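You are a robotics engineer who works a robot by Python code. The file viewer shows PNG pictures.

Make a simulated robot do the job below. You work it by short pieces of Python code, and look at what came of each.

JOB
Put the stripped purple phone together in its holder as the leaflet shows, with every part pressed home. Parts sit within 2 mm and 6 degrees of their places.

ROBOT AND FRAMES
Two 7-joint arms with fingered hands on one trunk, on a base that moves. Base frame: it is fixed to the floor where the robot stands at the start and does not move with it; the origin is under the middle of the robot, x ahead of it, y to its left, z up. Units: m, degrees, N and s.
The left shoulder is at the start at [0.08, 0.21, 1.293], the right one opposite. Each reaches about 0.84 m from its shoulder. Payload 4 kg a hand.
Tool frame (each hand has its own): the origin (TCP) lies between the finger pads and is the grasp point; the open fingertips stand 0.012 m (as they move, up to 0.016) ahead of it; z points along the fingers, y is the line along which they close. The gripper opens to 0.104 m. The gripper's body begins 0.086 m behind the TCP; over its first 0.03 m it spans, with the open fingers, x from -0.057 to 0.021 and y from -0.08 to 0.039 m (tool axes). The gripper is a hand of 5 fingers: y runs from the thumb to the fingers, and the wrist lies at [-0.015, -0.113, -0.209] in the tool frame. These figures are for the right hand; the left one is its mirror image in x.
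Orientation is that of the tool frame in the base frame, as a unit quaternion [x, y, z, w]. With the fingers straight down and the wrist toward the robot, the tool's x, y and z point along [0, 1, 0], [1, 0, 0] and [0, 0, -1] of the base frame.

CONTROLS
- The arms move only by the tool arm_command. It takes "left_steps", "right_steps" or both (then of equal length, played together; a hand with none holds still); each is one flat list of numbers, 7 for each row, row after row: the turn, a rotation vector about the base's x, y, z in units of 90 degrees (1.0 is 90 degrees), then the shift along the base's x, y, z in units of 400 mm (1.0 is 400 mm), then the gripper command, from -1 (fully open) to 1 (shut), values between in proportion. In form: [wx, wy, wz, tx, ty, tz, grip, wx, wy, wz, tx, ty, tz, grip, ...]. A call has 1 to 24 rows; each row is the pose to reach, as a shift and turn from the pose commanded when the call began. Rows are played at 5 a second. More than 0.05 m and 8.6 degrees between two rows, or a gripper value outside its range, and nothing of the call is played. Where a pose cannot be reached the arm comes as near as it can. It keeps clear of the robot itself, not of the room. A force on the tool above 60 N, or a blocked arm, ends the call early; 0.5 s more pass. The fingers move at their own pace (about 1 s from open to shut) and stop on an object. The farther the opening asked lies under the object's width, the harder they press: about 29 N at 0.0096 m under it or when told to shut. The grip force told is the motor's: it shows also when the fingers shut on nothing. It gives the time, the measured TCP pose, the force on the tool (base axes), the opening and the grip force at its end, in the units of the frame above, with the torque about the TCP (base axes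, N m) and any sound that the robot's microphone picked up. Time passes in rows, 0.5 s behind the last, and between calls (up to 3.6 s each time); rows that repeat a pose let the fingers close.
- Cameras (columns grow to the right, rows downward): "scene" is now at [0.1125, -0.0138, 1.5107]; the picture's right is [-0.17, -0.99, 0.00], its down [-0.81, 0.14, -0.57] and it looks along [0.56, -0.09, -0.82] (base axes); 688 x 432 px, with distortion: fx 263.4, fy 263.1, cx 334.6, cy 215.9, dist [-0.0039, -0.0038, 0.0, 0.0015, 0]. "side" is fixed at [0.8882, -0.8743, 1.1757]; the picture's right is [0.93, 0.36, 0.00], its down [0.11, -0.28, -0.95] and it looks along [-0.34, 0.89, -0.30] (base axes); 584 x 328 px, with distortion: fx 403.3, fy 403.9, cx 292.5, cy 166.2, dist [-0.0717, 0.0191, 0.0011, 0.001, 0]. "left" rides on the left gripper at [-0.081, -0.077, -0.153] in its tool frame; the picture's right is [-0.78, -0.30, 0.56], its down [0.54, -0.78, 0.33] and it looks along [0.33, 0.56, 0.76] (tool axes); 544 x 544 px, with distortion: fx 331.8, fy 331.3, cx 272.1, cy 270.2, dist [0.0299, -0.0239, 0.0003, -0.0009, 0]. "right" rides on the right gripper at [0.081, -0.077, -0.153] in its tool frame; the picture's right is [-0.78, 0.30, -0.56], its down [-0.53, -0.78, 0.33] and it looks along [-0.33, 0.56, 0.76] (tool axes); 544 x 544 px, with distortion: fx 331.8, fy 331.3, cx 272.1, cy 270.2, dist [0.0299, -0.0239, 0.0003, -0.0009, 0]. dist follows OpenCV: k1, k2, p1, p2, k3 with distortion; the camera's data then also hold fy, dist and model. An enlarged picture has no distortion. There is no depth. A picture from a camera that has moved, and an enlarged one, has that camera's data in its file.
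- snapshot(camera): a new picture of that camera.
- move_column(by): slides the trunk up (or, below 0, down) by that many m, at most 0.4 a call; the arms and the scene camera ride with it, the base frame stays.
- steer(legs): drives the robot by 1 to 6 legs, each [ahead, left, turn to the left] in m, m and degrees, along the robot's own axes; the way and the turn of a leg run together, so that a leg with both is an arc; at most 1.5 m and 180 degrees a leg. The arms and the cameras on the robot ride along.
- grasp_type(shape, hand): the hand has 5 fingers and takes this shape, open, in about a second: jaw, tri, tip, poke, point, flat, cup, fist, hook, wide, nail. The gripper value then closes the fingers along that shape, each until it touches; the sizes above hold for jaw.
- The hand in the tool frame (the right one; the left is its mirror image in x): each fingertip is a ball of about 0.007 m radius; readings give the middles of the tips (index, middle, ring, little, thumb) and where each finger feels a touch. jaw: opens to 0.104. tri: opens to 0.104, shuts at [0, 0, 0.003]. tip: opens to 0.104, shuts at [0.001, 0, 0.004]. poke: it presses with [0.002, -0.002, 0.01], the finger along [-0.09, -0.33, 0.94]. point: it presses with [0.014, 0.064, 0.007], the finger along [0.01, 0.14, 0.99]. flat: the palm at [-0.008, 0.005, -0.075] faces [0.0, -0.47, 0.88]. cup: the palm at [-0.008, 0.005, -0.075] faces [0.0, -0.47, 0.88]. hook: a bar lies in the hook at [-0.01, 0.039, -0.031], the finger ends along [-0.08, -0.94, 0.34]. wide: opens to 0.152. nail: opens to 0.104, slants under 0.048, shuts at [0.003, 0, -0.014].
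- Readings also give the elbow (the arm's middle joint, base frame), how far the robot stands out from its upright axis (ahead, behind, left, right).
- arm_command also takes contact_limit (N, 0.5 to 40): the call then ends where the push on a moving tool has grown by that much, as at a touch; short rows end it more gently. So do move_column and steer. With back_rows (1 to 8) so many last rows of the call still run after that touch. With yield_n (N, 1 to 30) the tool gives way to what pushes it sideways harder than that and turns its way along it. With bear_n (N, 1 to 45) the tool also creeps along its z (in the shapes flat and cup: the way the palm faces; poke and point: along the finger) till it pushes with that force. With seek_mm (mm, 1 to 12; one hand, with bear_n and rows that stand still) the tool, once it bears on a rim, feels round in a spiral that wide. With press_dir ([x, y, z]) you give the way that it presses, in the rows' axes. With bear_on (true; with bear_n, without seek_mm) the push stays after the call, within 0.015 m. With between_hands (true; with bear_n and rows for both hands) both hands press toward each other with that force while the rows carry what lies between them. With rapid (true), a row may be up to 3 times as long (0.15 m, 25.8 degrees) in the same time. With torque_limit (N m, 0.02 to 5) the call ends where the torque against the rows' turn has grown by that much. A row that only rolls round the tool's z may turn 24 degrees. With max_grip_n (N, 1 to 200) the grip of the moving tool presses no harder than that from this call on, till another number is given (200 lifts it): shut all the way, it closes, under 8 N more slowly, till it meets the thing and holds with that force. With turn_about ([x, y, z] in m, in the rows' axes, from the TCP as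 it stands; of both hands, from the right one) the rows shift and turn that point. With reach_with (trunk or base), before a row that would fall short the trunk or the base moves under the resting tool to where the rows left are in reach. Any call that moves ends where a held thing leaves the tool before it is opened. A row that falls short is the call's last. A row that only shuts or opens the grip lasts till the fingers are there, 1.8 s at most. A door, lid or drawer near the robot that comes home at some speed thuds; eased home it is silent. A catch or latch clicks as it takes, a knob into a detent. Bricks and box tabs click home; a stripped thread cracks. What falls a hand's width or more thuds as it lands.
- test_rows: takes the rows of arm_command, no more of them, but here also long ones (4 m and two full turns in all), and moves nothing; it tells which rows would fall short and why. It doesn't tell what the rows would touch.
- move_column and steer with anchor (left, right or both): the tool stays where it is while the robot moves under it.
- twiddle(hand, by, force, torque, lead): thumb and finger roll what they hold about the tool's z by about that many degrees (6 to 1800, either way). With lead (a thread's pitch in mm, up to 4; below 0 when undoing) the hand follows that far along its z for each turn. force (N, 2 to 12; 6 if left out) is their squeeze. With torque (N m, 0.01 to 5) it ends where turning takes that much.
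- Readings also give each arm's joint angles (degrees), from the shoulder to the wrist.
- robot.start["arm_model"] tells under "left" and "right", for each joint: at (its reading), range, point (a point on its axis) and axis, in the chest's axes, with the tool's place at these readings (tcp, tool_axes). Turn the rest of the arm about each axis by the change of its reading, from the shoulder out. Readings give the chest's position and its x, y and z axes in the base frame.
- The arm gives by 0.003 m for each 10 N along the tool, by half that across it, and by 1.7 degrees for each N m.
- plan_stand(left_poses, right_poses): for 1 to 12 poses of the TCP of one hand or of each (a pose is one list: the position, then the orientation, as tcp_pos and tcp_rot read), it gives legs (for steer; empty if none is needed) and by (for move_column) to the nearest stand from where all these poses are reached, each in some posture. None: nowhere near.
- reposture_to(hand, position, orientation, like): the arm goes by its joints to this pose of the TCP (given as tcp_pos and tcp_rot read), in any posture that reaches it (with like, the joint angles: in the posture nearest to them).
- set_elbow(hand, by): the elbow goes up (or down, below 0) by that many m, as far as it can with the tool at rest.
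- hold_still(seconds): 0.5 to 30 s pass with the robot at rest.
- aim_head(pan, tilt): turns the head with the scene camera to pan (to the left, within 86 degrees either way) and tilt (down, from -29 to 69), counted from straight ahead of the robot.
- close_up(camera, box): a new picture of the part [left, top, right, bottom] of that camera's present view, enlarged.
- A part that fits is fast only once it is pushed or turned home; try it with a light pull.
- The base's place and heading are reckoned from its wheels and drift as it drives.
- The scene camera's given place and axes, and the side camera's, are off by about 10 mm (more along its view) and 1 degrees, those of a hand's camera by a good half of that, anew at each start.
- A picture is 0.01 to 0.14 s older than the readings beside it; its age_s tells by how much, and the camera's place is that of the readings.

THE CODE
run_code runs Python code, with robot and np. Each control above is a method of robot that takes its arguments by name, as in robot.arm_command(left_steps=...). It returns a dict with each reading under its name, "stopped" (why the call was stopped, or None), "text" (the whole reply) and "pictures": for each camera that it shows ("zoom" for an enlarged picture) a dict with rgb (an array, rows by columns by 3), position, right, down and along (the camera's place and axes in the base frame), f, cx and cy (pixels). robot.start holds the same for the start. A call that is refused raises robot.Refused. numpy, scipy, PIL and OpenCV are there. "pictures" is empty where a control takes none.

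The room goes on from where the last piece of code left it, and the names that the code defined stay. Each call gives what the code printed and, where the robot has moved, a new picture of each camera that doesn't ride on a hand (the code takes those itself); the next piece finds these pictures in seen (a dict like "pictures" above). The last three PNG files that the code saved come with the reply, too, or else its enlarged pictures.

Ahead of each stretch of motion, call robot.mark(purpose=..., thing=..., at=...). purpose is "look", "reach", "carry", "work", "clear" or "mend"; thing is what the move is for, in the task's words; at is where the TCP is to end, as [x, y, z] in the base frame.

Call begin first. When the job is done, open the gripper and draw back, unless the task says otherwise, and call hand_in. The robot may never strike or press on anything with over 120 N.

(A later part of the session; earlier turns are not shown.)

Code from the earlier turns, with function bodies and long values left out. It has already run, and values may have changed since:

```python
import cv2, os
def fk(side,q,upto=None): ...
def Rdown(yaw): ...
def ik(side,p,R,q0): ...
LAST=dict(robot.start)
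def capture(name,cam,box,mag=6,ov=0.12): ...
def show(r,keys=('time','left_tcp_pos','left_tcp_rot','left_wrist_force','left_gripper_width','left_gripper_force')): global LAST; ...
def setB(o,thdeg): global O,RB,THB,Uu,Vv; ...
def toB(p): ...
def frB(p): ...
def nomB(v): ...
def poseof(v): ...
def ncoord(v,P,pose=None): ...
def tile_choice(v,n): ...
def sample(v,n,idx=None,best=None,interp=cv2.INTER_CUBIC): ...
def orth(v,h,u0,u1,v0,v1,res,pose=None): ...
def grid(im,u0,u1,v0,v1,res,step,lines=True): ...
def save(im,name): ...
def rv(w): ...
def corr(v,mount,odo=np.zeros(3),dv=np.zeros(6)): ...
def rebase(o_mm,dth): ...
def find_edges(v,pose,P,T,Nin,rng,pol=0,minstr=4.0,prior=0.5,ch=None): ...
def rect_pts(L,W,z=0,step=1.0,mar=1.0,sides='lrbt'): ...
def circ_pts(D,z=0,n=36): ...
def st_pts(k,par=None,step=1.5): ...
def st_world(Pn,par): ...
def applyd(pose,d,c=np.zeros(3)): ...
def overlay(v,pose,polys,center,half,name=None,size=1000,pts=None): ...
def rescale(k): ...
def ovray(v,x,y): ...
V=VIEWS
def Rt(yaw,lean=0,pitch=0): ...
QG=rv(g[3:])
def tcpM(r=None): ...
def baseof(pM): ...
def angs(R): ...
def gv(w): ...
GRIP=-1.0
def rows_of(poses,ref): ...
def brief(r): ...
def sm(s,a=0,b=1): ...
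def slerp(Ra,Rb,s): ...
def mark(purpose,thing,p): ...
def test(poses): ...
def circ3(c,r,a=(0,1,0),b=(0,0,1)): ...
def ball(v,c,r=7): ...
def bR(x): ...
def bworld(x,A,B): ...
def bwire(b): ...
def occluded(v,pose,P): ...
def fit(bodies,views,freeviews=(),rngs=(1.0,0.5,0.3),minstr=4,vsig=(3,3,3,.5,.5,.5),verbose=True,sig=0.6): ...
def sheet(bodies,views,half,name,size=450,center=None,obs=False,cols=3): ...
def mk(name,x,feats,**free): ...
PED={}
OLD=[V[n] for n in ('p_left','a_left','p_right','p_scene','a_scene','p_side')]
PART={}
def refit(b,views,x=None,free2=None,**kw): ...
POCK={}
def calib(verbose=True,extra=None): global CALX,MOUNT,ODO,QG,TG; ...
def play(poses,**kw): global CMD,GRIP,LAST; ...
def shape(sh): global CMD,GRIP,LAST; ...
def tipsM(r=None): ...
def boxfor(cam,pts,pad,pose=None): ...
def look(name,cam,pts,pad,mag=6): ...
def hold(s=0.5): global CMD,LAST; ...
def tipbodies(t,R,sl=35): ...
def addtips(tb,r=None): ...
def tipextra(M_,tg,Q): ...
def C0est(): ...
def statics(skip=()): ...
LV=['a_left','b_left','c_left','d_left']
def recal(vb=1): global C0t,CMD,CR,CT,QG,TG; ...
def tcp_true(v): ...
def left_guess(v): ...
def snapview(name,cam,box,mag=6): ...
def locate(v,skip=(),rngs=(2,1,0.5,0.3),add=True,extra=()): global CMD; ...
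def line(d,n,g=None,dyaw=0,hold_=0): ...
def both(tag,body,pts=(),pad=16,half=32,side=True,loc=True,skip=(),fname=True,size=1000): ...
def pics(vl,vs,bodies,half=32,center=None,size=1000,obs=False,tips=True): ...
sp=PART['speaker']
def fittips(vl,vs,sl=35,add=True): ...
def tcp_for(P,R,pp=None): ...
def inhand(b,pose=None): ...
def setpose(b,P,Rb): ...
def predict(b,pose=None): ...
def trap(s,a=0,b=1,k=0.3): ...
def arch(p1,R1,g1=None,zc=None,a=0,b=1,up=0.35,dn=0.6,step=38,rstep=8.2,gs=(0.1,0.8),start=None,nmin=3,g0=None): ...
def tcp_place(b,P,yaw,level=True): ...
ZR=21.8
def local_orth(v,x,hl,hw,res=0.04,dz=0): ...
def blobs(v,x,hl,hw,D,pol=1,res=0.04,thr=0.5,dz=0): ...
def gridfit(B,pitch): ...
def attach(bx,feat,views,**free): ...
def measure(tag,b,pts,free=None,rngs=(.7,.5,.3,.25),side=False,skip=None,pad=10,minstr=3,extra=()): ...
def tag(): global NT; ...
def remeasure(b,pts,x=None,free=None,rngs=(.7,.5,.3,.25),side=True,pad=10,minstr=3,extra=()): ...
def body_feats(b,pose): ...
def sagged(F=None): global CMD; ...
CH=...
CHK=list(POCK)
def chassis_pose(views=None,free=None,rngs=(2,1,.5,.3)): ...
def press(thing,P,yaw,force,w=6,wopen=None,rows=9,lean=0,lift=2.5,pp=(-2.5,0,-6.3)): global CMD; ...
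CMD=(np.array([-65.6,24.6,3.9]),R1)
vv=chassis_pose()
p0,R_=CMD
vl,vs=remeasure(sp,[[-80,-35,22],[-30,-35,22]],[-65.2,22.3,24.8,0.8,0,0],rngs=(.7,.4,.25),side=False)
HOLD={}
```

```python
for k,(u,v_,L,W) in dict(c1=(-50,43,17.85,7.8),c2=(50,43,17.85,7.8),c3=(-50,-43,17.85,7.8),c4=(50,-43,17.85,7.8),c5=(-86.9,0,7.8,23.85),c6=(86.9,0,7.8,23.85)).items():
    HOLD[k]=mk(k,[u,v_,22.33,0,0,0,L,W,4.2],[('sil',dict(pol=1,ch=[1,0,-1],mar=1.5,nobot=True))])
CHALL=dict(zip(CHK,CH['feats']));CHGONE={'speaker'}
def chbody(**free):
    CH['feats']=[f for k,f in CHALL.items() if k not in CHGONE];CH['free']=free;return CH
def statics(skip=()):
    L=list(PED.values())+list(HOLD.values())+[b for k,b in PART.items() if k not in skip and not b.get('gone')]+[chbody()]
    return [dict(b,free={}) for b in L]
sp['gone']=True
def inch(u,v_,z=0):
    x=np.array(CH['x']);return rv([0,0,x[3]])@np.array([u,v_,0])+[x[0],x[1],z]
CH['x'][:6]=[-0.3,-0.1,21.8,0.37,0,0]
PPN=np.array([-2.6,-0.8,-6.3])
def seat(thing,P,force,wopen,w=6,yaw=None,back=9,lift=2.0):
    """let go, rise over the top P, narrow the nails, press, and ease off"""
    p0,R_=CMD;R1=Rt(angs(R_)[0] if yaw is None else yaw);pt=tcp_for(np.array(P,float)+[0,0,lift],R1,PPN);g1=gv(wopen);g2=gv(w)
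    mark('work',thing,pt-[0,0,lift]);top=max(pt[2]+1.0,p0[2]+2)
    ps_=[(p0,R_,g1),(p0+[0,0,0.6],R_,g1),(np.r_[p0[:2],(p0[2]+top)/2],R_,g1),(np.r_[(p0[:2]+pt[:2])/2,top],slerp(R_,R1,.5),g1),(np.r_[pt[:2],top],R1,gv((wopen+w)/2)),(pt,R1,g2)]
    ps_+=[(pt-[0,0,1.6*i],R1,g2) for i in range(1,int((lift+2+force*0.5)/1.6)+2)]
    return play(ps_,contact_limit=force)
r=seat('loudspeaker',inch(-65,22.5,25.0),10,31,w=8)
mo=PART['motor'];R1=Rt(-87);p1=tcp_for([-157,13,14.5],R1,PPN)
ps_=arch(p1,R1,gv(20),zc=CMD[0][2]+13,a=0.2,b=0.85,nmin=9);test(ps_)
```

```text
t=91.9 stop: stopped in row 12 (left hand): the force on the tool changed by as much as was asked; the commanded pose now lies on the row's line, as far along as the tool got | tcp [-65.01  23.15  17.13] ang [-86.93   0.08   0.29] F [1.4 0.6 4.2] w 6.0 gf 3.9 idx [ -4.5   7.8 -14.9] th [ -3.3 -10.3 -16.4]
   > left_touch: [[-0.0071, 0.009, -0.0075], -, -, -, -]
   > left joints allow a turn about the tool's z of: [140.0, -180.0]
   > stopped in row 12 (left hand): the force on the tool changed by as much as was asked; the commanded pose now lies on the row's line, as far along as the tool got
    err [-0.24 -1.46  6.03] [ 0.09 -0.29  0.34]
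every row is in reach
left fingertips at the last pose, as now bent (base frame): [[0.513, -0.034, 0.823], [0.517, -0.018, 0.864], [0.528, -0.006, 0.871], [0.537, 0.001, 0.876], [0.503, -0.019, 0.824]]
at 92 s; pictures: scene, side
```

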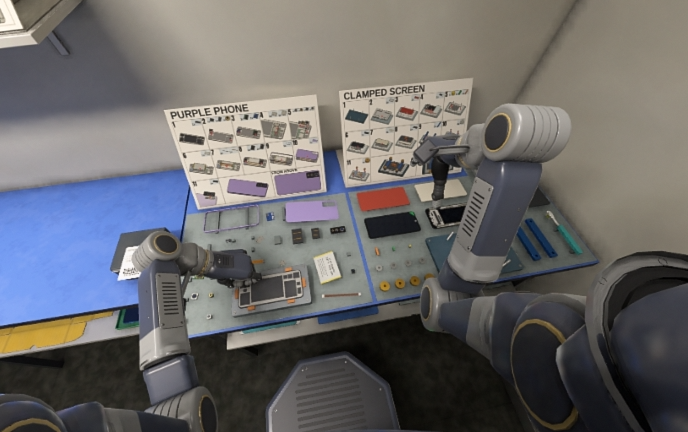

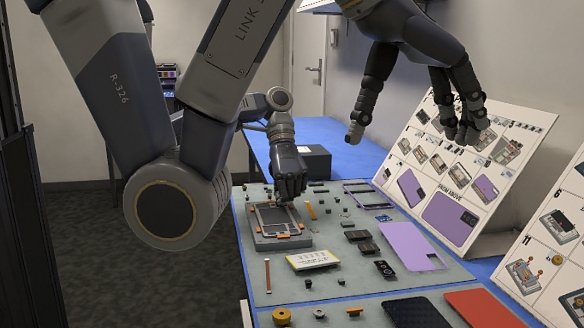

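```python
mark('reach','vibration motor',p1)
r=play(ps_)
def scene_view(pts,pad=10,skip=()):
    v=look(tag()+'_scene','scene',pts,pad)
    if 'SCN_ERR' in globals():
        p,R=v['pose'];v['pose']=(p+SCN_ERR[0],SCN_ERR[1]@R)
    fit(statics(skip),[v],[v],rngs=(2.5,1.2,0.6,0.4),minstr=3,sig=.6,vsig=(1,1,1,.1,.1,.1));return v
vl,vs=both(tag(),mo,[[-157,-42,8],[-100,-30,18],[-100,30,18]],pad=12,side=False,skip=['motor'])
mo['free']=dict(u=1,v=1,z=.05);fit([mo],[vl])
print(vl['tips'][[0,4]])
pics(vl,None,[mo],half=30)
```

```text
t=94.1 stop: None | tcp [-158.42   16.58    5.56] ang [-86.93  -0.43   0.  ] F [-0.4  0.5 -0.1] w 19.7 gf 0.1 idx [ -2.9  17.4 -12.3] th [ -2.6 -18.3 -14.8]
   > left joints allow a turn about the tool's z of: [130.0, -200.0]
    err [-2.08  0.94 -2.64] [-0.43 -0.03  0.07]
view v20_left [ 0.27 -0.58  0.07  0.04  0.09  0.18] sd [0.25 0.27 0.42 0.08 0.09 0.05] inl 147/173 med 0.28
   true tcp [-157.83   15.82    6.07] [-86.76  -0.44  -0.05]  read-true [-0.59  0.75 -0.51] [-0.17  0.01  0.05]
motor    [-157.     13.03   10.35    0.      0.      0.      9.6     9.6     3.4 ] sd [0.03 0.04 0.05] v20_left:21/0.54
[[-140.2907   14.0056   18.3755]
 [-175.9498   12.3099   20.9023]]
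at 94 s; pictures: scene, side, b.png
```

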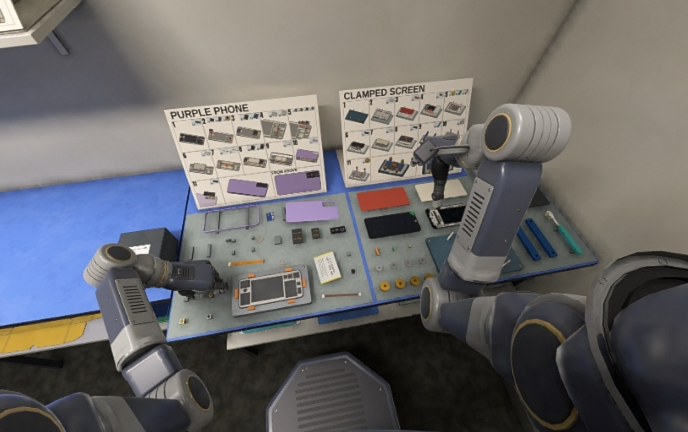

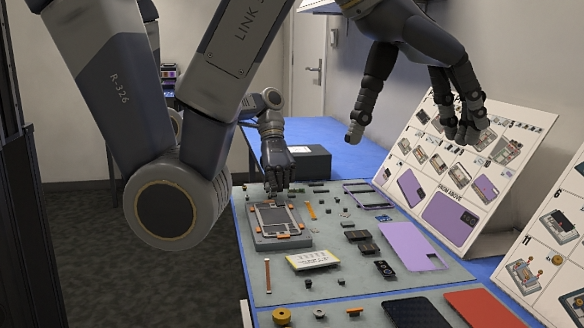

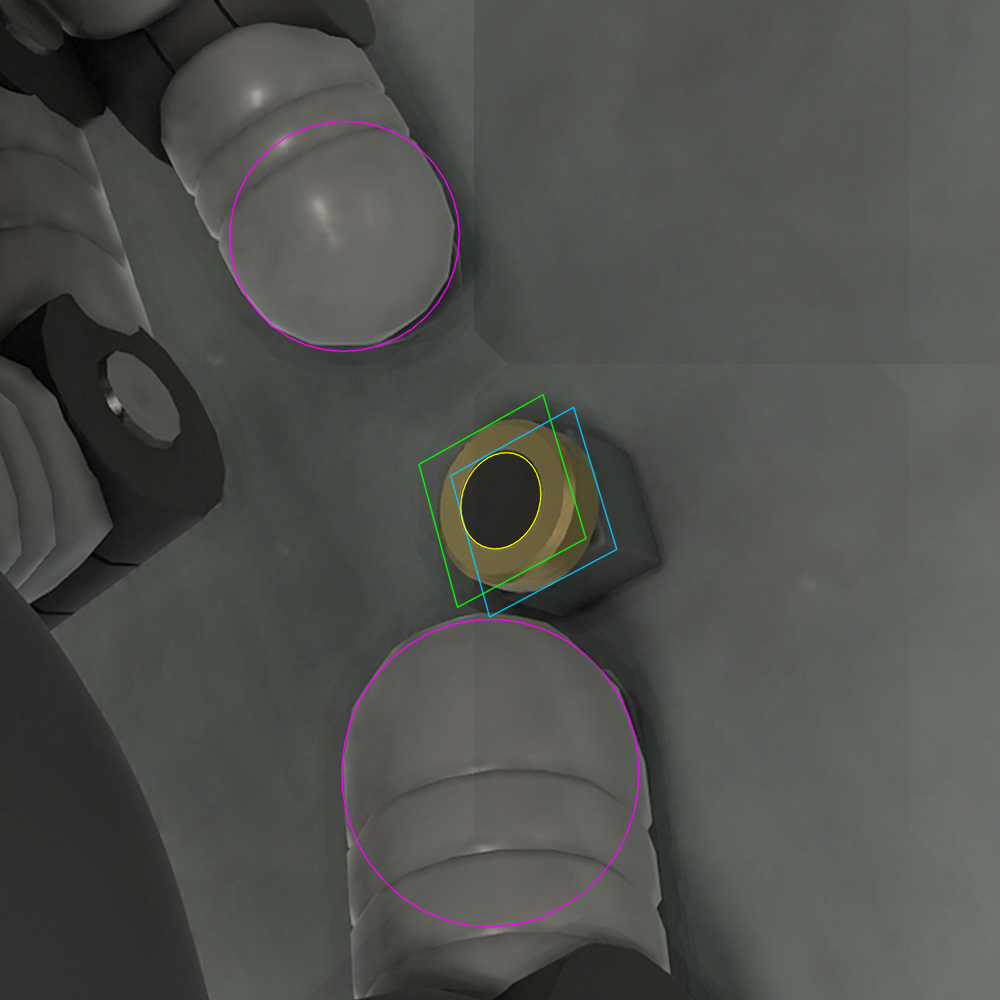

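```python
R1=CMD[1];p1=tcp_for([-157,13,7.6],R1,PPN);print(p1-CMD[0])
r=play(arch(p1,R1,nmin=3,b=0.7),contact_limit=2)
mark('work','vibration motor',p1)
r=play([(CMD[0],CMD[1],1.0)],max_grip_n=5)
vl,vs=both(tag(),mo,[[-157,-42,8],[-100,-30,18],[-100,30,18]],pad=12,side=False,skip=['motor'])
mo['free']=dict(u=1,v=1,z=.05);fit([mo],[vl],rngs=(1.5,.6,.3));inhand(mo)
pics(vl,None,[mo],half=20,tips=False)
```

```text
[ 1.4809 -0.2316 -4.7882]
t=95.2 stop: None | tcp [-154.54   14.11    1.86] ang [-86.93  -0.69   0.04] F [-0.6 -0.1 -1. ] w 19.7 gf 0.1 idx [ -2.9  17.4 -12.3] th [ -2.6 -18.3 -14.8]
   > left joints allow a turn about the tool's z of: [130.0, -200.0]
    err [ 1.81 -1.49  0.58] [-0.24 -0.1  -0.17]
t=96.7 stop: None | tcp [-154.73   14.35    2.06] ang [-86.93  -0.47   0.11] F [-0.4  0.8  0.7] w 3.6 gf 4.2 idx [ -3.4   6.9 -12.9] th [ -3.2 -12.9 -15.4]
   > left_mean force: [0.02, 0.07, 0.23]
   > left_touch: [[-0.0025, 0.0018, -0.0072], -, -, -, [-0.0025, -0.0081, -0.0082]]
   > left joints allow a turn about the tool's z of: [130.0, -200.0]
    err [-0.19  0.25  0.2 ] [ 0.22 -0.06  0.  ]
view v21_left [ 0.14 -0.25  0.04  0.18  0.11  0.15] sd [0.23 0.24 0.39 0.07 0.08 0.06] inl 160/178 med 0.27
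   true tcp [-155.43   14.86    2.08] [-86.77  -0.33  -0.03]  read-true [ 0.69 -0.5  -0.02] [-0.16 -0.14  0.14]
motor    [-157.76   12.79   10.35    0.      0.      0.      9.6     9.6     3.4 ] sd [0.05 0.05 0.05] v21_left:6/0.08
   in hand [-1.98 -2.45 -8.26]
at 97 s; pictures: scene, side, b.png
```

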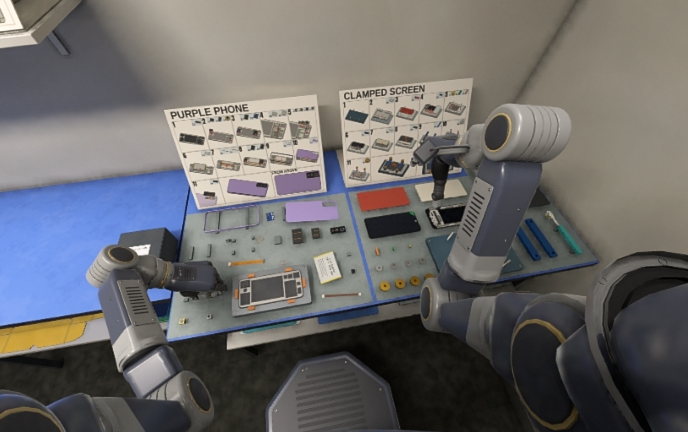

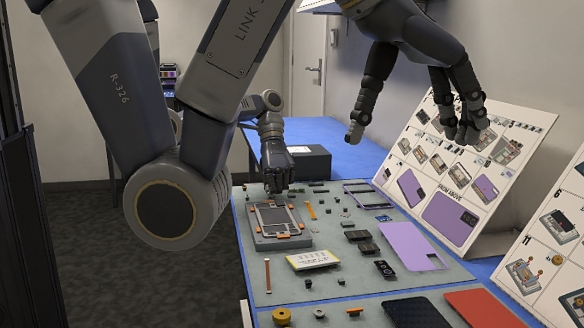

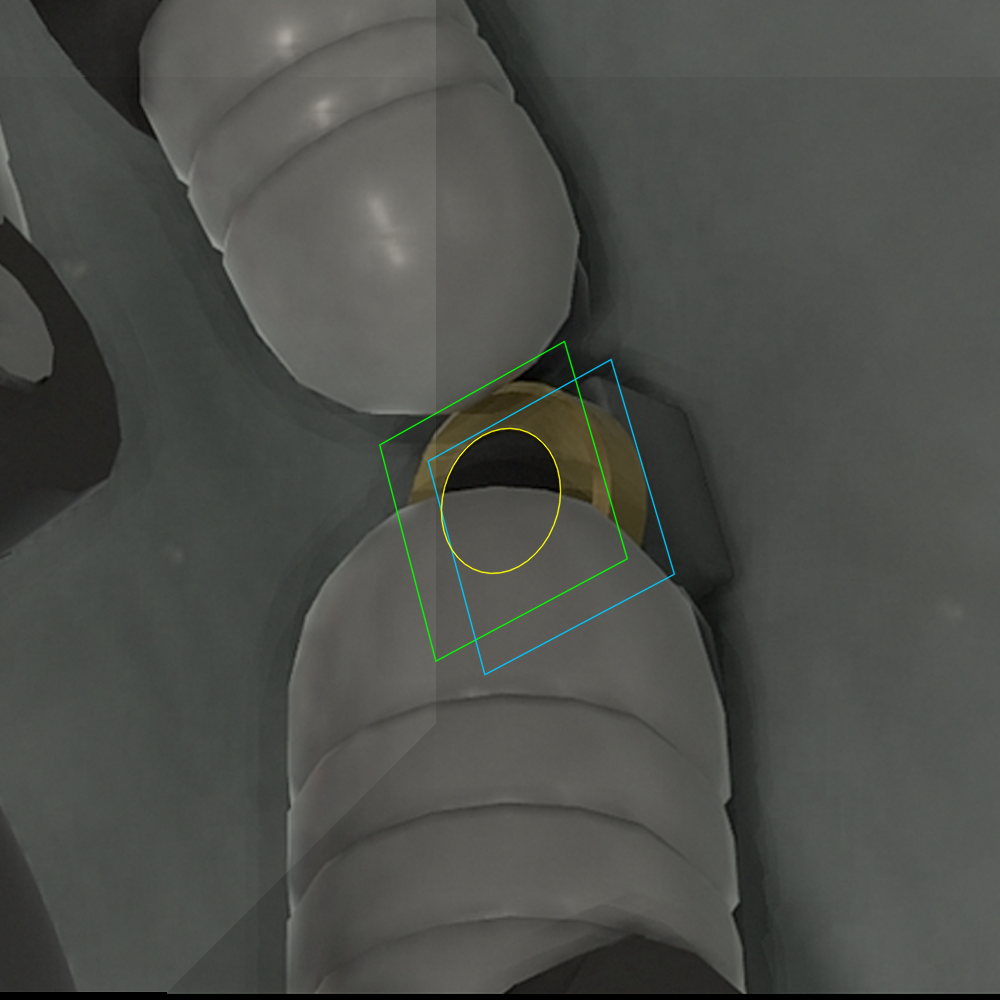

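```python
_bf4=body_feats
def body_feats(b,pose):
    out=_bf4(b,pose);x=np.array(b['x'],float)
    for kind,o in b['feats']:
        if kind=='cyl':
            P,T,N=circ_pts(o['D'],0,o.get('n',48));cam=bR(x).T@(pose[0]-x[:3]);cam=cam[:2]/np.linalg.norm(cam[:2]);f=(-N[:,:2])@cam
            P[:,2]=np.where(f>0,o['z0'],o['z1']);k=abs(f)>0.12
            if o.get('nobot'): k&=f<0
            out.append((P[k],0*P[k],T[k],N[k],o.get('pol',0),o.get('ch')))
    return out
mo['feats']=[('circ',dict(D=5.8,pol=-1,n=48)),('cyl',dict(D=10,z0=-3.6,z1=-0.9,pol=1,ch=[1,0,-1]))];mo['x'][8]=3.8
vl['occ']=[];mo['free']=dict(u=1,v=1,z=.05);fit([mo],[vl],rngs=(.6,.3));inhand(mo)
pics(vl,None,[mo],half=10,tips=False,obs=True,size=600);os.rename('b.png','c.png')
P=inch(-65,6,ZR+3.8+3.2);p1=P-CMD[1]@mo['hold'][0];R1=CMD[1]
mark('carry','vibration motor',p1)
r=play(arch(p1,R1,zc=p1[2]+6,a=0.3,b=0.88,up=0.45,dn=0.72,nmin=11))
def meas(b,pts,cams=('left',),free=None,rngs=(1.2,.7,.4,.25),minstr=3,pad=10,occ=0.85,extra=(),chfree=True,held=True):
    """locate the hand and the part; other cameras help with depth"""
    if held: predict(b)
    c=np.array(b['x'][:3]);t=tipsM();tg=tag();vs=[]
    vl=look(tg+'_left','left',[t[0],t[4],c]+list(pts),pad);vs.append(vl)
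    box=[inch(u,v_,22) for u in(-85,85) for v_ in(-42,42)]
    if 'side' in cams: vs.append(look(tg+'_side','side',box+[c],6))
    if 'scene' in cams: vs.append(scene_view(box+[c],8,skip=[b['name']]))
    locate(vl,skip=[b['name']],extra=extra,add=False)
    t=vl['tips']
    for v in vs: v['occ']=[(t[0],7*occ),(t[4],8*occ)]
    if chfree:
        st=[s_ for s_ in statics([b['name']]) if s_['name']!='chassis'];fv=[v for v in vs if v['cam']!='side']
        fit(st+[chbody(u=.3,v=.3,yaw=.3)],vs,fv,rngs=(.5,.3),minstr=3,vsig=(1,1,1,.15,.15,.15),verbose=False)
        print('   chassis',np.round(CH['x'][:4],2));globals()['CMD']=tcp_true(vl)
    LV.append(vl['name'])
    if held: predict(b)
    b['free']=free or dict(u=1,v=1,z=.5,yaw=3,rx=2,ry=2)
    fit([b],vs,rngs=rngs,minstr=minstr)
    if held: inhand(b)
    return vs
vs=meas(mo,[[-80,-35,22],[-30,-35,22]],('left','scene'),free=dict(u=1,v=1,z=.5))
print('target',inch(-65,6))
sheet([mo,dict(POCK['motor'],x=list(inch(-65,6,21.8))+POCK['motor']['x'][3:])],vs,14,'a.png',700,obs=True)
```

```text
motor    [-157.74   12.82   10.35    0.      0.      0.      9.6     9.6     3.8 ] sd [0.03 0.04 0.05] v21_left:27/0.55
   in hand [-1.95 -2.43 -8.26]
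t=99.3 stop: None | tcp [-61.65   8.03  21.52] ang [-86.93  -0.58   0.07] F [-0.6  0.3  0.7] w 3.3 gf 5.3 idx [ -3.4   6.9 -12.9] th [ -3.2 -12.9 -15.4]
   > left_touch: [[-0.0006, 0.0018, -0.0079], -, -, -, [-0.0022, -0.0083, -0.0084]]
   > left joints allow a turn about the tool's z of: [150.0, -150.0]
    err [1.37 0.52 0.98] [-0.24 -0.11 -0.16]
view v23_scene [-1.15 -1.92 -0.21  0.03  0.03 -0.12] sd [0.5  0.39 0.26 0.03 0.04 0.02] inl 1377/1397 med 0.12
view v22_left [-0.01 -0.66  0.33  0.19  0.07  0.06] sd [0.2  0.22 0.18 0.07 0.07 0.03] inl 266/321 med 0.41
   true tcp [-61.71   7.75  21.63] [-86.87  -0.39  -0.07]  read-true [ 0.07  0.28 -0.11] [-0.06 -0.19  0.15]
   chassis [-0.26 -0.09 21.8   0.47]
motor    [-63.89   5.64  29.73   0.    -0.02   0.02   9.6    9.6    3.8 ] sd [0.05 0.06 0.1 ] v22_left:33/0.72 v23_scene:45/0.42
   in hand [-1.94 -2.3  -8.05]
target [-65.3076   5.3847   0.    ]
at 99 s; pictures: scene, side, c.png, a.png
```

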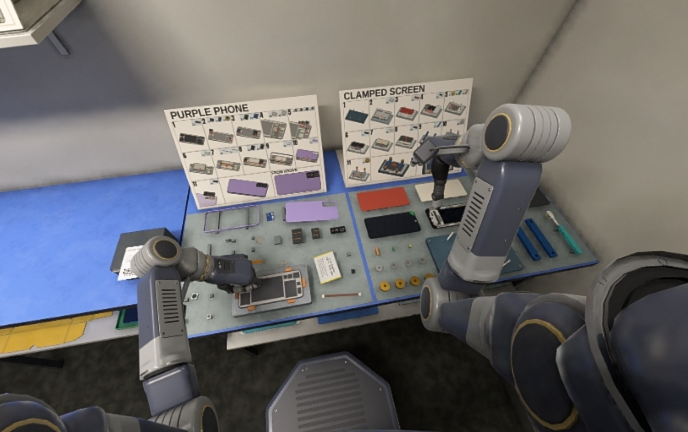

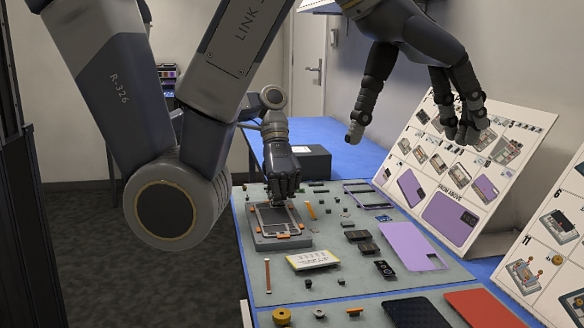

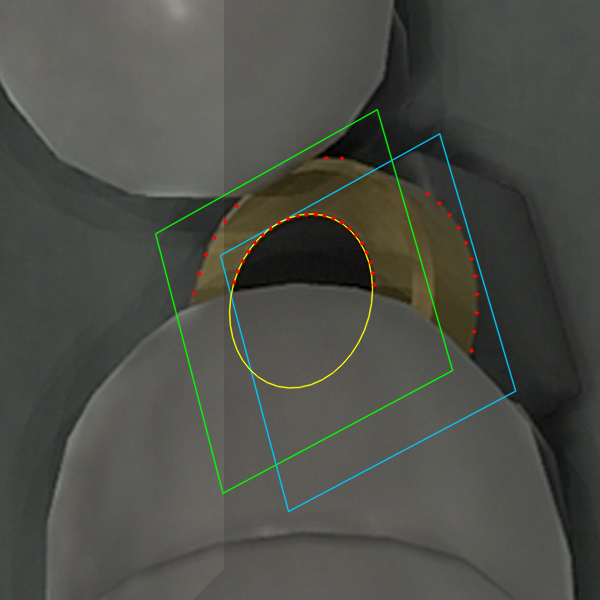

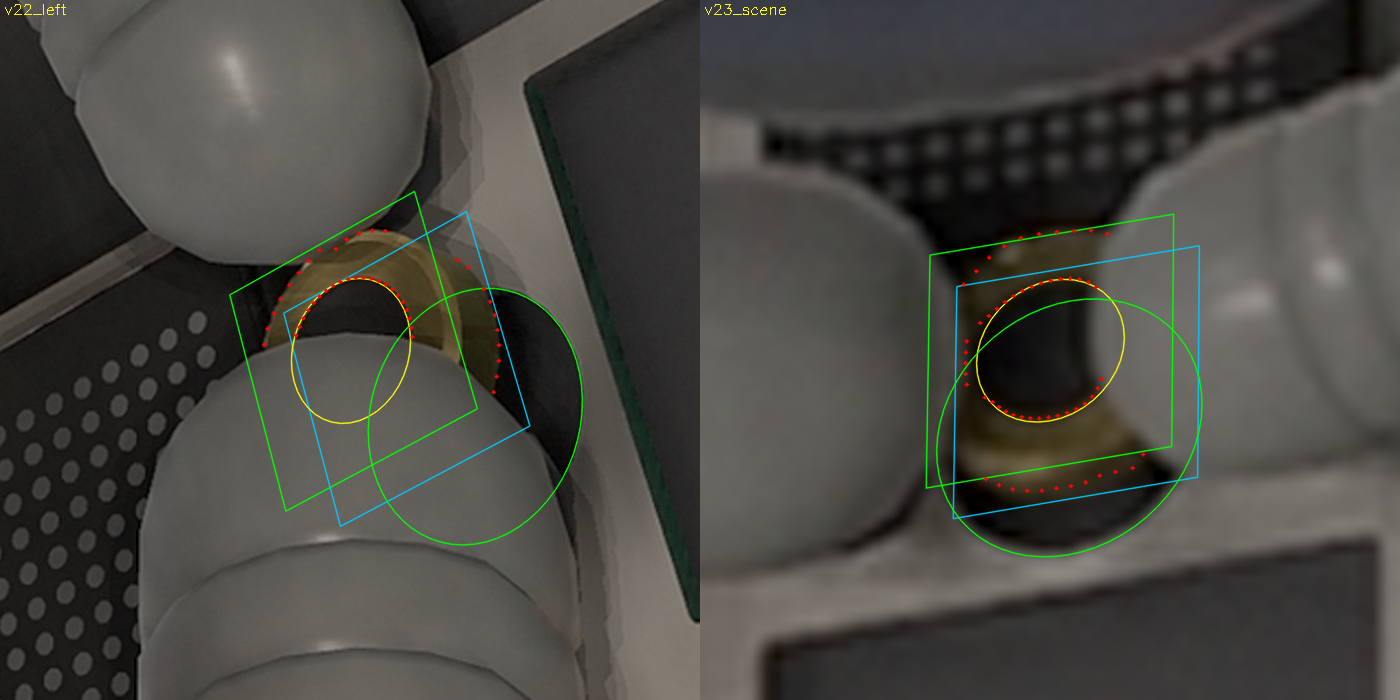

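```python
def nudge(d,n=3,**kw):
    p0,R_=CMD;d=np.array(d,float)
    ps_=[(p0+np.r_[d[:2]*min(1,(i+1)/max(1,n-1)),d[2]*(i+1)/n],R_,GRIP) for i in range(n)]
    print('  cmd',np.round(d,2));return play(ps_,**kw)
b0_=np.array(mo['x'][:3])
r=nudge([-0.9,-0.15,-3.0],4,contact_limit=2)
vs=meas(mo,[[-80,-35,22],[-30,-35,22]],('left','scene'),free=dict(u=1,v=1,z=.3))
print('moved',np.array(mo['x'][:3])-b0_,'to go',inch(-65,6,25.6)-mo['x'][:3])
sheet([mo,dict(POCK['motor'],x=list(inch(-65,6,21.8))+POCK['motor']['x'][3:])],vs,14,'a.png',600,obs=True)
```

```text
cmd [-0.9  -0.15 -3.  ]
t=100.4 stop: None | tcp [-63.67   9.15  17.62] ang [-86.79  -0.32   0.04] F [0.6 0.1 1.5] w 3.3 gf 5.3 idx [ -3.4   6.9 -12.9] th [ -3.2 -12.9 -15.4]
   > left_touch: [[-0.0015, 0.0025, -0.0085], -, -, -, [-0.0016, -0.008, -0.0081]]
   > left joints allow a turn about the tool's z of: [150.0, -150.0]
    err [-1.06  1.63 -1.04] [ 0.03 -0.09 -0.02]
view v25_scene [-1.69 -2.71 -0.69  0.11 -0.04 -0.05] sd [0.51 0.39 0.27 0.03 0.04 0.02] inl 1371/1400 med 0.10
view v24_left [ 0.17 -1.22  0.45  0.05  0.05  0.13] sd [0.2  0.2  0.18 0.07 0.08 0.04] inl 293/318 med 0.37
   true tcp [-63.37   8.32  18.24] [-86.73  -0.34  -0.06]  read-true [-0.3   0.82 -0.62] [-0.06  0.02  0.1 ]
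   chassis [-0.27 -0.1  21.8   0.47]
motor    [-65.62   6.15  26.46   0.08   0.02   0.06   9.6    9.6    3.8 ] sd [0.04 0.05 0.09] v24_left:32/0.40 v25_scene:58/0.22
   in hand [-2.07 -2.37 -8.19]
moved [-1.7317  0.5077 -3.2666] to go [ 0.3082 -0.7843 -0.8613]
at 100 s; pictures: scene, side, a.png
```

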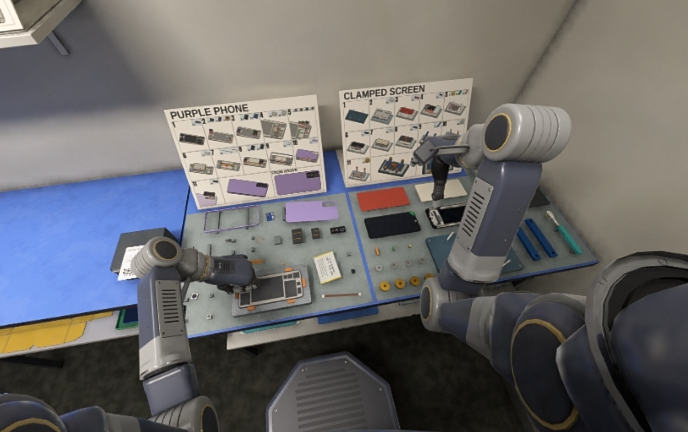

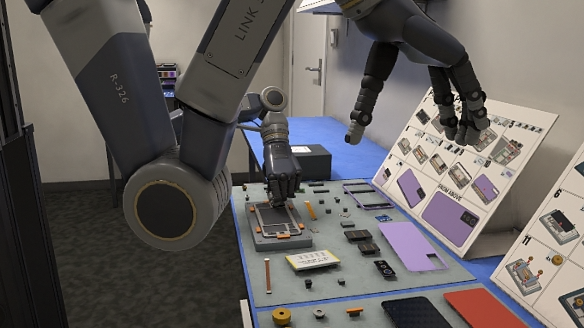

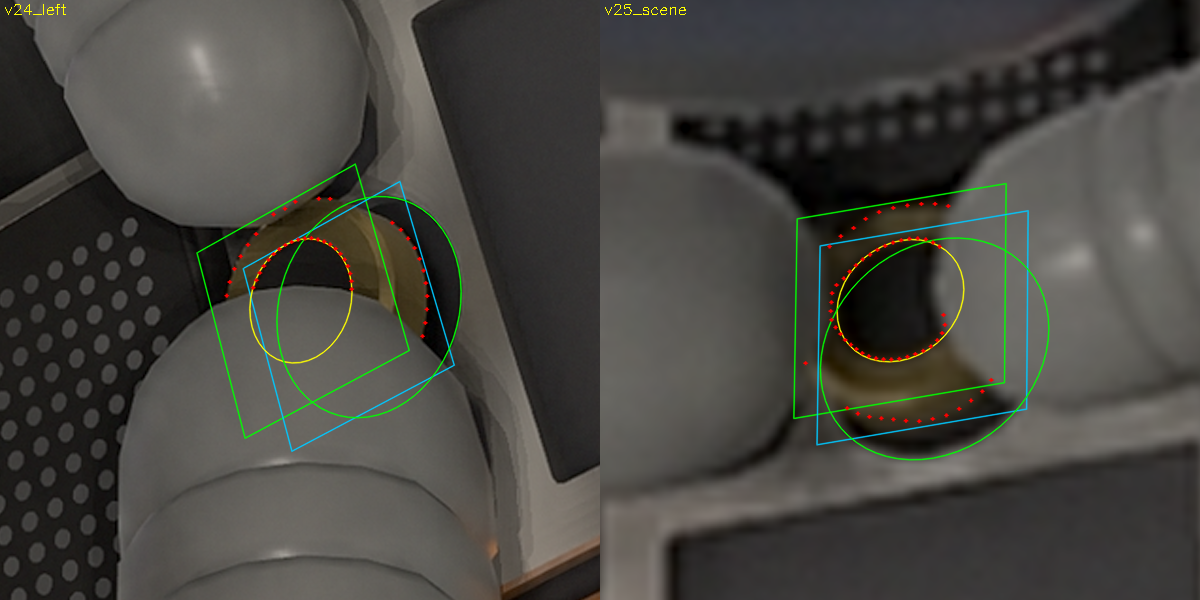

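```python
def setdown(d,depth=4,lim=2.5,stepz=0.6):
    p0,R_=CMD;d=np.r_[d[:2],0];print('  cmd',np.round(d,2))
    ps_=[(p0+d*0.5-[0,0,0.1],R_,GRIP),(p0+d-[0,0,0.2],R_,GRIP)]+[(p0+d-[0,0,0.2+stepz*i],R_,GRIP) for i in range(1,int(depth/stepz)+1)]
    return play(ps_,contact_limit=lim)
b0_=np.array(mo['x'][:3])
r=setdown([0.05,-0.55],4.5,3)
vs=meas(mo,[[-80,-35,22],[-30,-35,22]],('left','scene'),free=dict(u=1,v=1,z=.5,rx=2,ry=2))
print('moved',np.array(mo['x'][:3])-b0_,'to go',inch(-65,6,24.3)-mo['x'][:3])
sheet([mo,dict(POCK['motor'],x=list(inch(-65,6,21.8))+POCK['motor']['x'][3:])],vs,14,'a.png',600,obs=True)
```

```text
cmd [ 0.05 -0.55  0.  ]
t=102.2 stop: stopped in row 6 (left hand): the force on the tool changed by as much as was asked; the commanded pose now lies on the row's line, as far along as the tool got | tcp [-64.17   8.04  16.82] ang [-86.79  -0.47   0.11] F [1.  0.1 1.7] w 3.3 gf 5.4 idx [ -3.4   6.9 -12.9] th [ -3.2 -12.5 -15.6]
   > left_touch: [[-0.0011, 0.0017, -0.0081], -, -, -, [-0.0019, -0.0083, -0.0083]]
   > left joints allow a turn about the tool's z of: [150.0, -200.0]
   > stopped in row 6 (left hand): the force on the tool changed by as much as was asked; the commanded pose now lies on the row's line, as far along as the tool got
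    err [-0.83  0.28  2.96] [-0.15 -0.21 -0.09]
view v27_scene [-1.47 -2.87 -0.81  0.12 -0.03 -0.05] sd [0.48 0.38 0.26 0.03 0.04 0.02] inl 1379/1409 med 0.10
view v26_left [-0.11 -0.57  0.31  0.12  0.07  0.04] sd [0.2  0.2  0.18 0.07 0.08 0.04] inl 287/305 med 0.41
   true tcp [-64.15   7.5   16.91] [-86.76  -0.4   -0.04]  read-true [-0.02  0.54 -0.09] [-0.03 -0.07  0.15]
   chassis [-0.31 -0.12 21.8   0.45]
motor    [-66.27   5.37  25.18   0.02   2.08   2.15   9.6    9.6    3.8 ] sd [0.05 0.05 0.09 0.48 0.78] v26_left:32/0.32 v27_scene:50/0.34
   in hand [-2.06 -2.19 -8.23]
moved [-0.6486 -0.7832 -1.2827] to go [ 0.9098  0.0059 -0.8786]
at 102 s; pictures: scene, side, a.png
```

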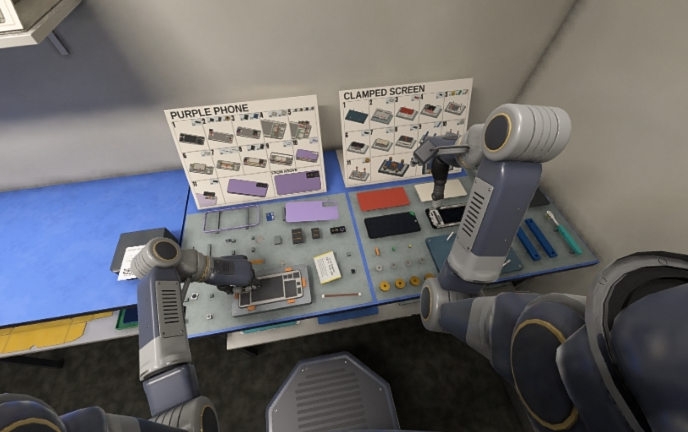

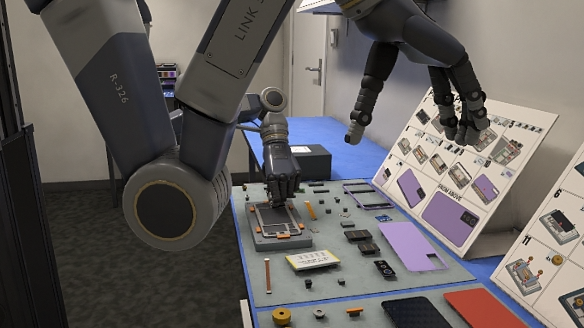

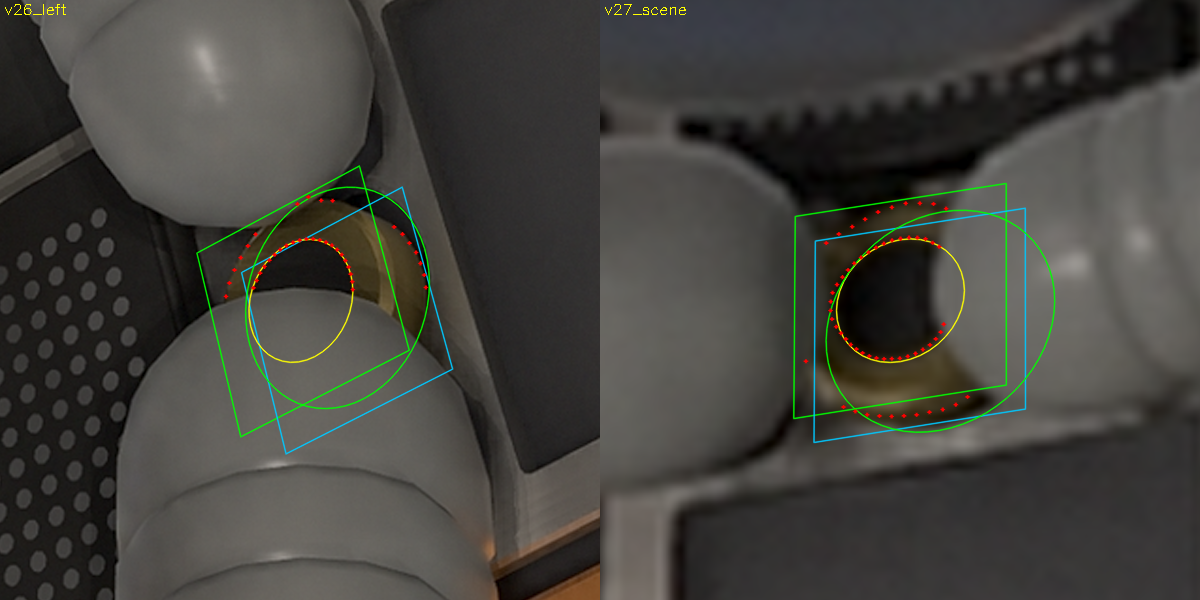

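```python
b0_=np.array(mo['x'][:3]);p0,R_=CMD
r=play([(p0+d,R_,1.0) for d in np.array([[.3,0,.2],[.6,0,.2],[.9,0,.1],[1.0,0,-.3],[1.0,0,-.8],[1.0,0,-1.3],[1.0,0,-1.8]])],contact_limit=3)
vs=meas(mo,[[-80,-35,22],[-30,-35,22]],('left','scene'),free=dict(u=1,v=1,z=.5,rx=2,ry=2))
print('moved',np.array(mo['x'][:3])-b0_,'to go',inch(-65,6,24.3)-mo['x'][:3])
sheet([mo,dict(POCK['motor'],x=list(inch(-65,6,21.8))+POCK['motor']['x'][3:])],vs,14,'a.png',600,obs=True)
```

```text
t=104.5 stop: stopped in row 7 (left hand): the force on the tool changed by as much as was asked; the commanded pose now lies on the row's line, as far along as the tool got | tcp [-62.75   8.54  16.12] ang [-86.79  -0.32   0.04] F [-0.1  0.2  1.4] w 3.3 gf 4.6 idx [ -3.4   6.9 -12.9] th [ -2.  -12.5 -14. ]
   > left_touch: [[-0.0029, 0.002, -0.0075], -, -, -, [-0.0012, -0.0078, -0.0072]]
   > left joints allow a turn about the tool's z of: [150.0, -200.0]
   > stopped in row 7 (left hand): the force on the tool changed by as much as was asked; the commanded pose now lies on the row's line, as far along as the tool got
    err [0.45 1.04 0.98] [ 0.08 -0.11 -0.03]
view v29_scene [-1.06 -1.51  0.12  0.01 -0.05  0.05] sd [0.47 0.39 0.26 0.03 0.04 0.02] inl 1354/1406 med 0.11
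view v28_left [ 0.46 -0.95  0.08  0.16  0.03  0.25] sd [0.2  0.21 0.2  0.08 0.08 0.04] inl 199/303 med 0.27
   true tcp [-62.94   7.84  15.96] [-86.61  -0.23   0.01]  read-true [0.18 0.69 0.16] [-0.18 -0.09  0.03]
   chassis [-0.47  0.08 21.8   0.33]
motor    [-65.98   6.09  24.31   0.08   3.4   -1.97   9.6    9.6    3.8 ] sd [0.04 0.04 0.08 0.52 0.79] v28_left:33/0.33 v29_scene:53/0.27
   in hand [-1.85 -2.91 -8.14]
moved [ 0.2902  0.7221 -0.8723] to go [ 0.476  -0.3861 -0.0063]
at 104 s; pictures: scene, side, a.png
```

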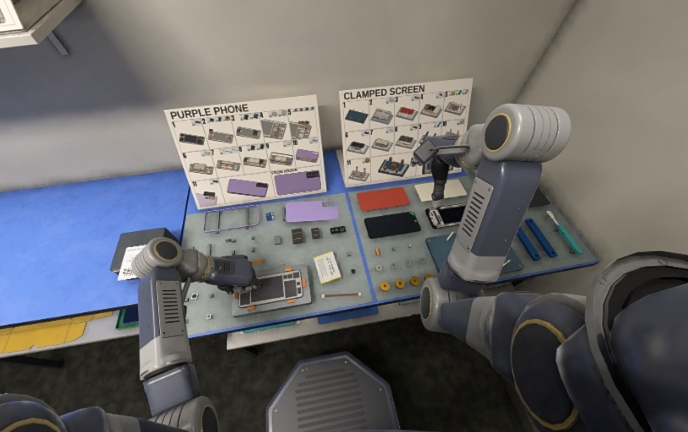

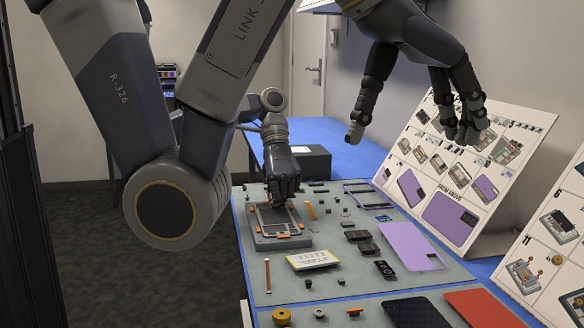

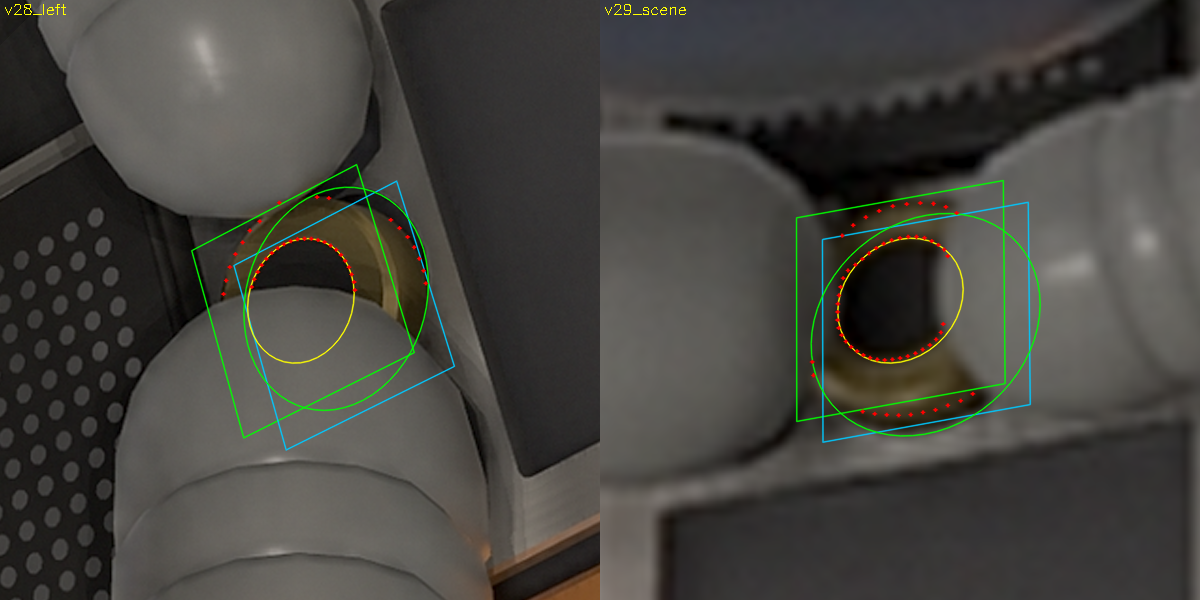

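```python
def letgo(thing,wopen,dz=5,w2=None):
    p0,R_=CMD;g1=gv(wopen);mark('clear',thing,p0+[0,0,dz])
    ps_=[(p0,R_,g1),(p0+[0,0,0.4],R_,g1),(p0+[0,0,dz*0.4],R_,g1),(p0+[0,0,dz*0.85],R_,g1),(p0+[0,0,dz],R_,g1 if w2 is None else gv(w2))]
    return play(ps_)
r=letgo('vibration motor',16,5)
vs=meas(mo,[[-80,-35,22],[-30,-35,22]],('left','scene','side'),free=dict(u=1,v=1,z=1,rx=4,ry=4),held=False)
print('to go',inch(-65,6,24.3)-mo['x'][:3])
sheet([mo,dict(POCK['motor'],x=list(inch(-65,6,21.8))+POCK['motor']['x'][3:])],vs,12,'a.png',480,obs=False)
```

```text
t=106.3 stop: None | tcp [-63.48   7.09  20.72] ang [-86.79  -0.47   0.11] F [ 0.3 -0.3 -0.9] w 17.4 gf 0.1 idx [ -2.3  15.6 -13.9] th [ -1.1 -15.6 -14.4]
   > left joints allow a turn about the tool's z of: [150.0, -150.0]
    err [-0.29 -0.99 -0.44] [-0.24 -0.22 -0.1 ]
view v31_scene [-1.96 -2.41 -0.44  0.08 -0.07 -0.04] sd [0.5  0.39 0.26 0.03 0.04 0.02] inl 1373/1404 med 0.10
view v30_left [ 0.09 -0.93  0.48  0.08  0.05  0.08] sd [0.18 0.2  0.16 0.07 0.07 0.03] inl 310/339 med 0.26
   true tcp [-63.09   6.97  21.07] [-86.72  -0.38   0.07]  read-true [-0.38  0.12 -0.36] [-0.07 -0.09  0.04]
   chassis [-0.46  0.18 21.8   0.24]
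motor    [-65.84   6.1   23.95   0.08   1.83  -0.94   9.6    9.6    3.8 ] sd [0.03 0.03 0.05 0.41 0.49] v30_left:47/0.12 v30_side:4/0.28 v31_scene:71/0.11
to go [ 0.3621 -0.1841  0.3467]
at 106 s; pictures: scene, side, a.png
```

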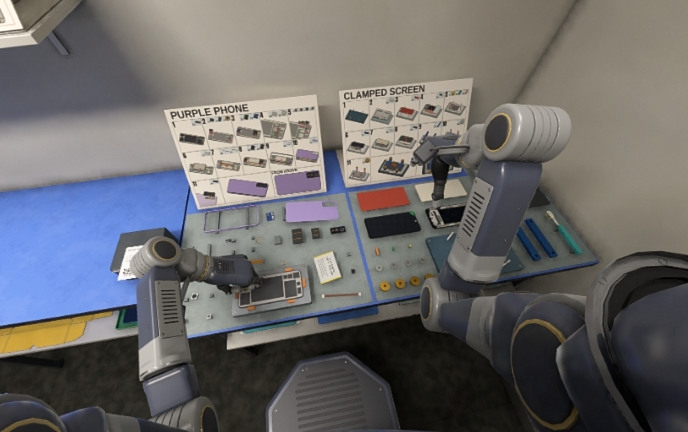

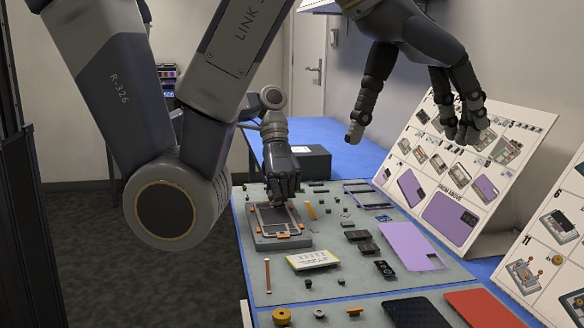

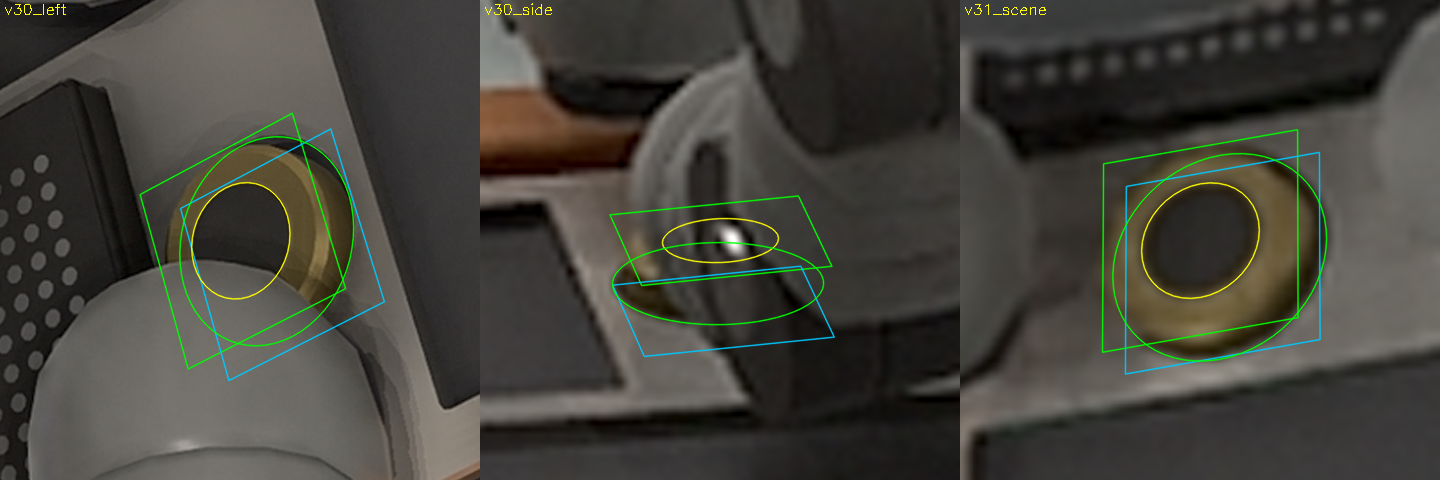

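```python
def pressat(thing,P,force,w=0,yaw=None,lift=1.8,zc=None,pp=None,nmin=2):
    p0,R_=CMD;R1=Rt(angs(R_)[0] if yaw is None else yaw)
    pp=np.array([-2.6,-2.6 if w<4 else -1.0,-6.3]) if pp is None else pp
    pt=tcp_for(np.array(P,float)+[0,0,lift],R1,pp);g2=gv(w);mark('work',thing,pt-[0,0,lift])
    ps_=arch(pt,R1,g2,zc=zc,nmin=nmin,gs=(0,0.7),**({} if zc is None else dict(a=0.2,b=0.8)))+[(pt,R1,g2)]
    ps_+=[(pt-[0,0,1.6*i],R1,g2) for i in range(1,int((lift+2+force*0.55)/1.6)+2)]
    r=play(ps_,contact_limit=force);F=RB.T@np.array(r['left_wrist_force']);sagged([0,0,max(F[2],0)*1.3]);return r
r=pressat('vibration motor',[-65.7,6,24.1],12,w=0,lift=2.5,nmin=3)
mo['gone']=True;CHGONE.add('motor')
def chestpose(pM,RM,dz=0):
    c=np.array(LAST['chest position'])+[0,0,dz];A=np.array(LAST['chest axes']).T
    return A.T@(baseof(pM)-c),A.T@RB@QG.T@RM
def reach(pM,yaw,side='left',dz=0,lean=0,seeds=6):
    p,R=chestpose(pM,Rt(yaw,lean),dz);best=None;rs=np.random.RandomState(0)
    for i in range(seeds):
        q0=np.array([0,10,0,90,0,-70,0.])+(rs.randn(7)*[30,10,40,10,40,10,60] if i else 0)
        q,e,mg=ik(side,p,R,q0)
        if best is None or (e<0.5,mg if e<.5 else -e)>(best[1]<0.5,best[2] if best[1]<.5 else -best[1]): best=(q,e,mg)
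    return np.round(best[0]),round(best[1],1),round(best[2])
for yw in (30,60,75,90): print(yw,reach([72.8,-20,17],yw),reach([72.8,-20,17],yw,dz=0.08))
FRM=mk('frame',[-109.5,250.5,15.5,0,0,0,166,78.5,7.8],[('top',dict(pol=1,ch=[0.5,-1,0.8],mar=10))],u=3,v=3,z=2,yaw=1,L=2,W=2)
fit([FRM],[V['p_left'],V['a_left'],V['p_right'],V['p_scene'],V['a_scene']],rngs=(2,1,.5,.3))
sheet([FRM],[V['p_left'],V['a_left'],V['p_side'],V['b_left']],25,'a.png',500,center=[-188,216,12],cols=2)
```

```text
t=109.2 stop: stopped in row 11 (left hand): the force on the tool changed by as much as was asked; the commanded pose now lies on the row's line, as far along as the tool got | tcp [-64.06   8.56  16.02] ang [-87.04   0.07  -0.43] F [ 1.4 -0.2  3.2] w 0.0 gf 5.3 idx [ -4.9   4.2 -14.7] th [ -3.1  -6.8 -15.8]
   > left joints allow a turn about the tool's z of: [150.0, -200.0]
   > stopped in row 11 (left hand): the force on the tool changed by as much as was asked; the commanded pose now lies on the row's line, as far along as the tool got
    err [-0.81 -0.18  6.92] [ 0.05  0.44 -0.25]
30 (array([ 45., -25., -76.,  94., -58., -71.,  68.]), np.float64(0.0), 41) (array([ -7.,  -1., -48.,  78., -38., -77.,  94.]), np.float64(0.0), 38)
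60 (array([ 69., -36., -88.,  82., -74., -81.,  91.]), np.float64(0.0), 30) (array([ 74., -30., -91.,  66., -71., -74., 102.]), np.float64(0.0), 33)
75 (array([ 78., -42., -89.,  76., -80., -85., 102.]), np.float64(0.0), 24) (array([ 84., -36., -91.,  60., -77., -79., 113.]), np.float64(0.0), 23)
90 (array([ 86., -42., -95.,  70., -77., -94., 114.]), np.float64(0.0), 21) (array([ -68.,   23.,   31.,   54.,  -39., -100.,  134.]), np.float64(0.0), 15)
frame    [-112.03  252.17   12.76   -0.03    0.      0.    164.95   78.87    7.8 ] sd [0.02 0.95 0.05 0.05 0.04 1.9 ] p_left:26/0.09 a_left:28/0.26 p_right:39/0.19 p_scene:24/0.19 a_scene:28/0.08
at 109 s; pictures: scene, side, a.png
```

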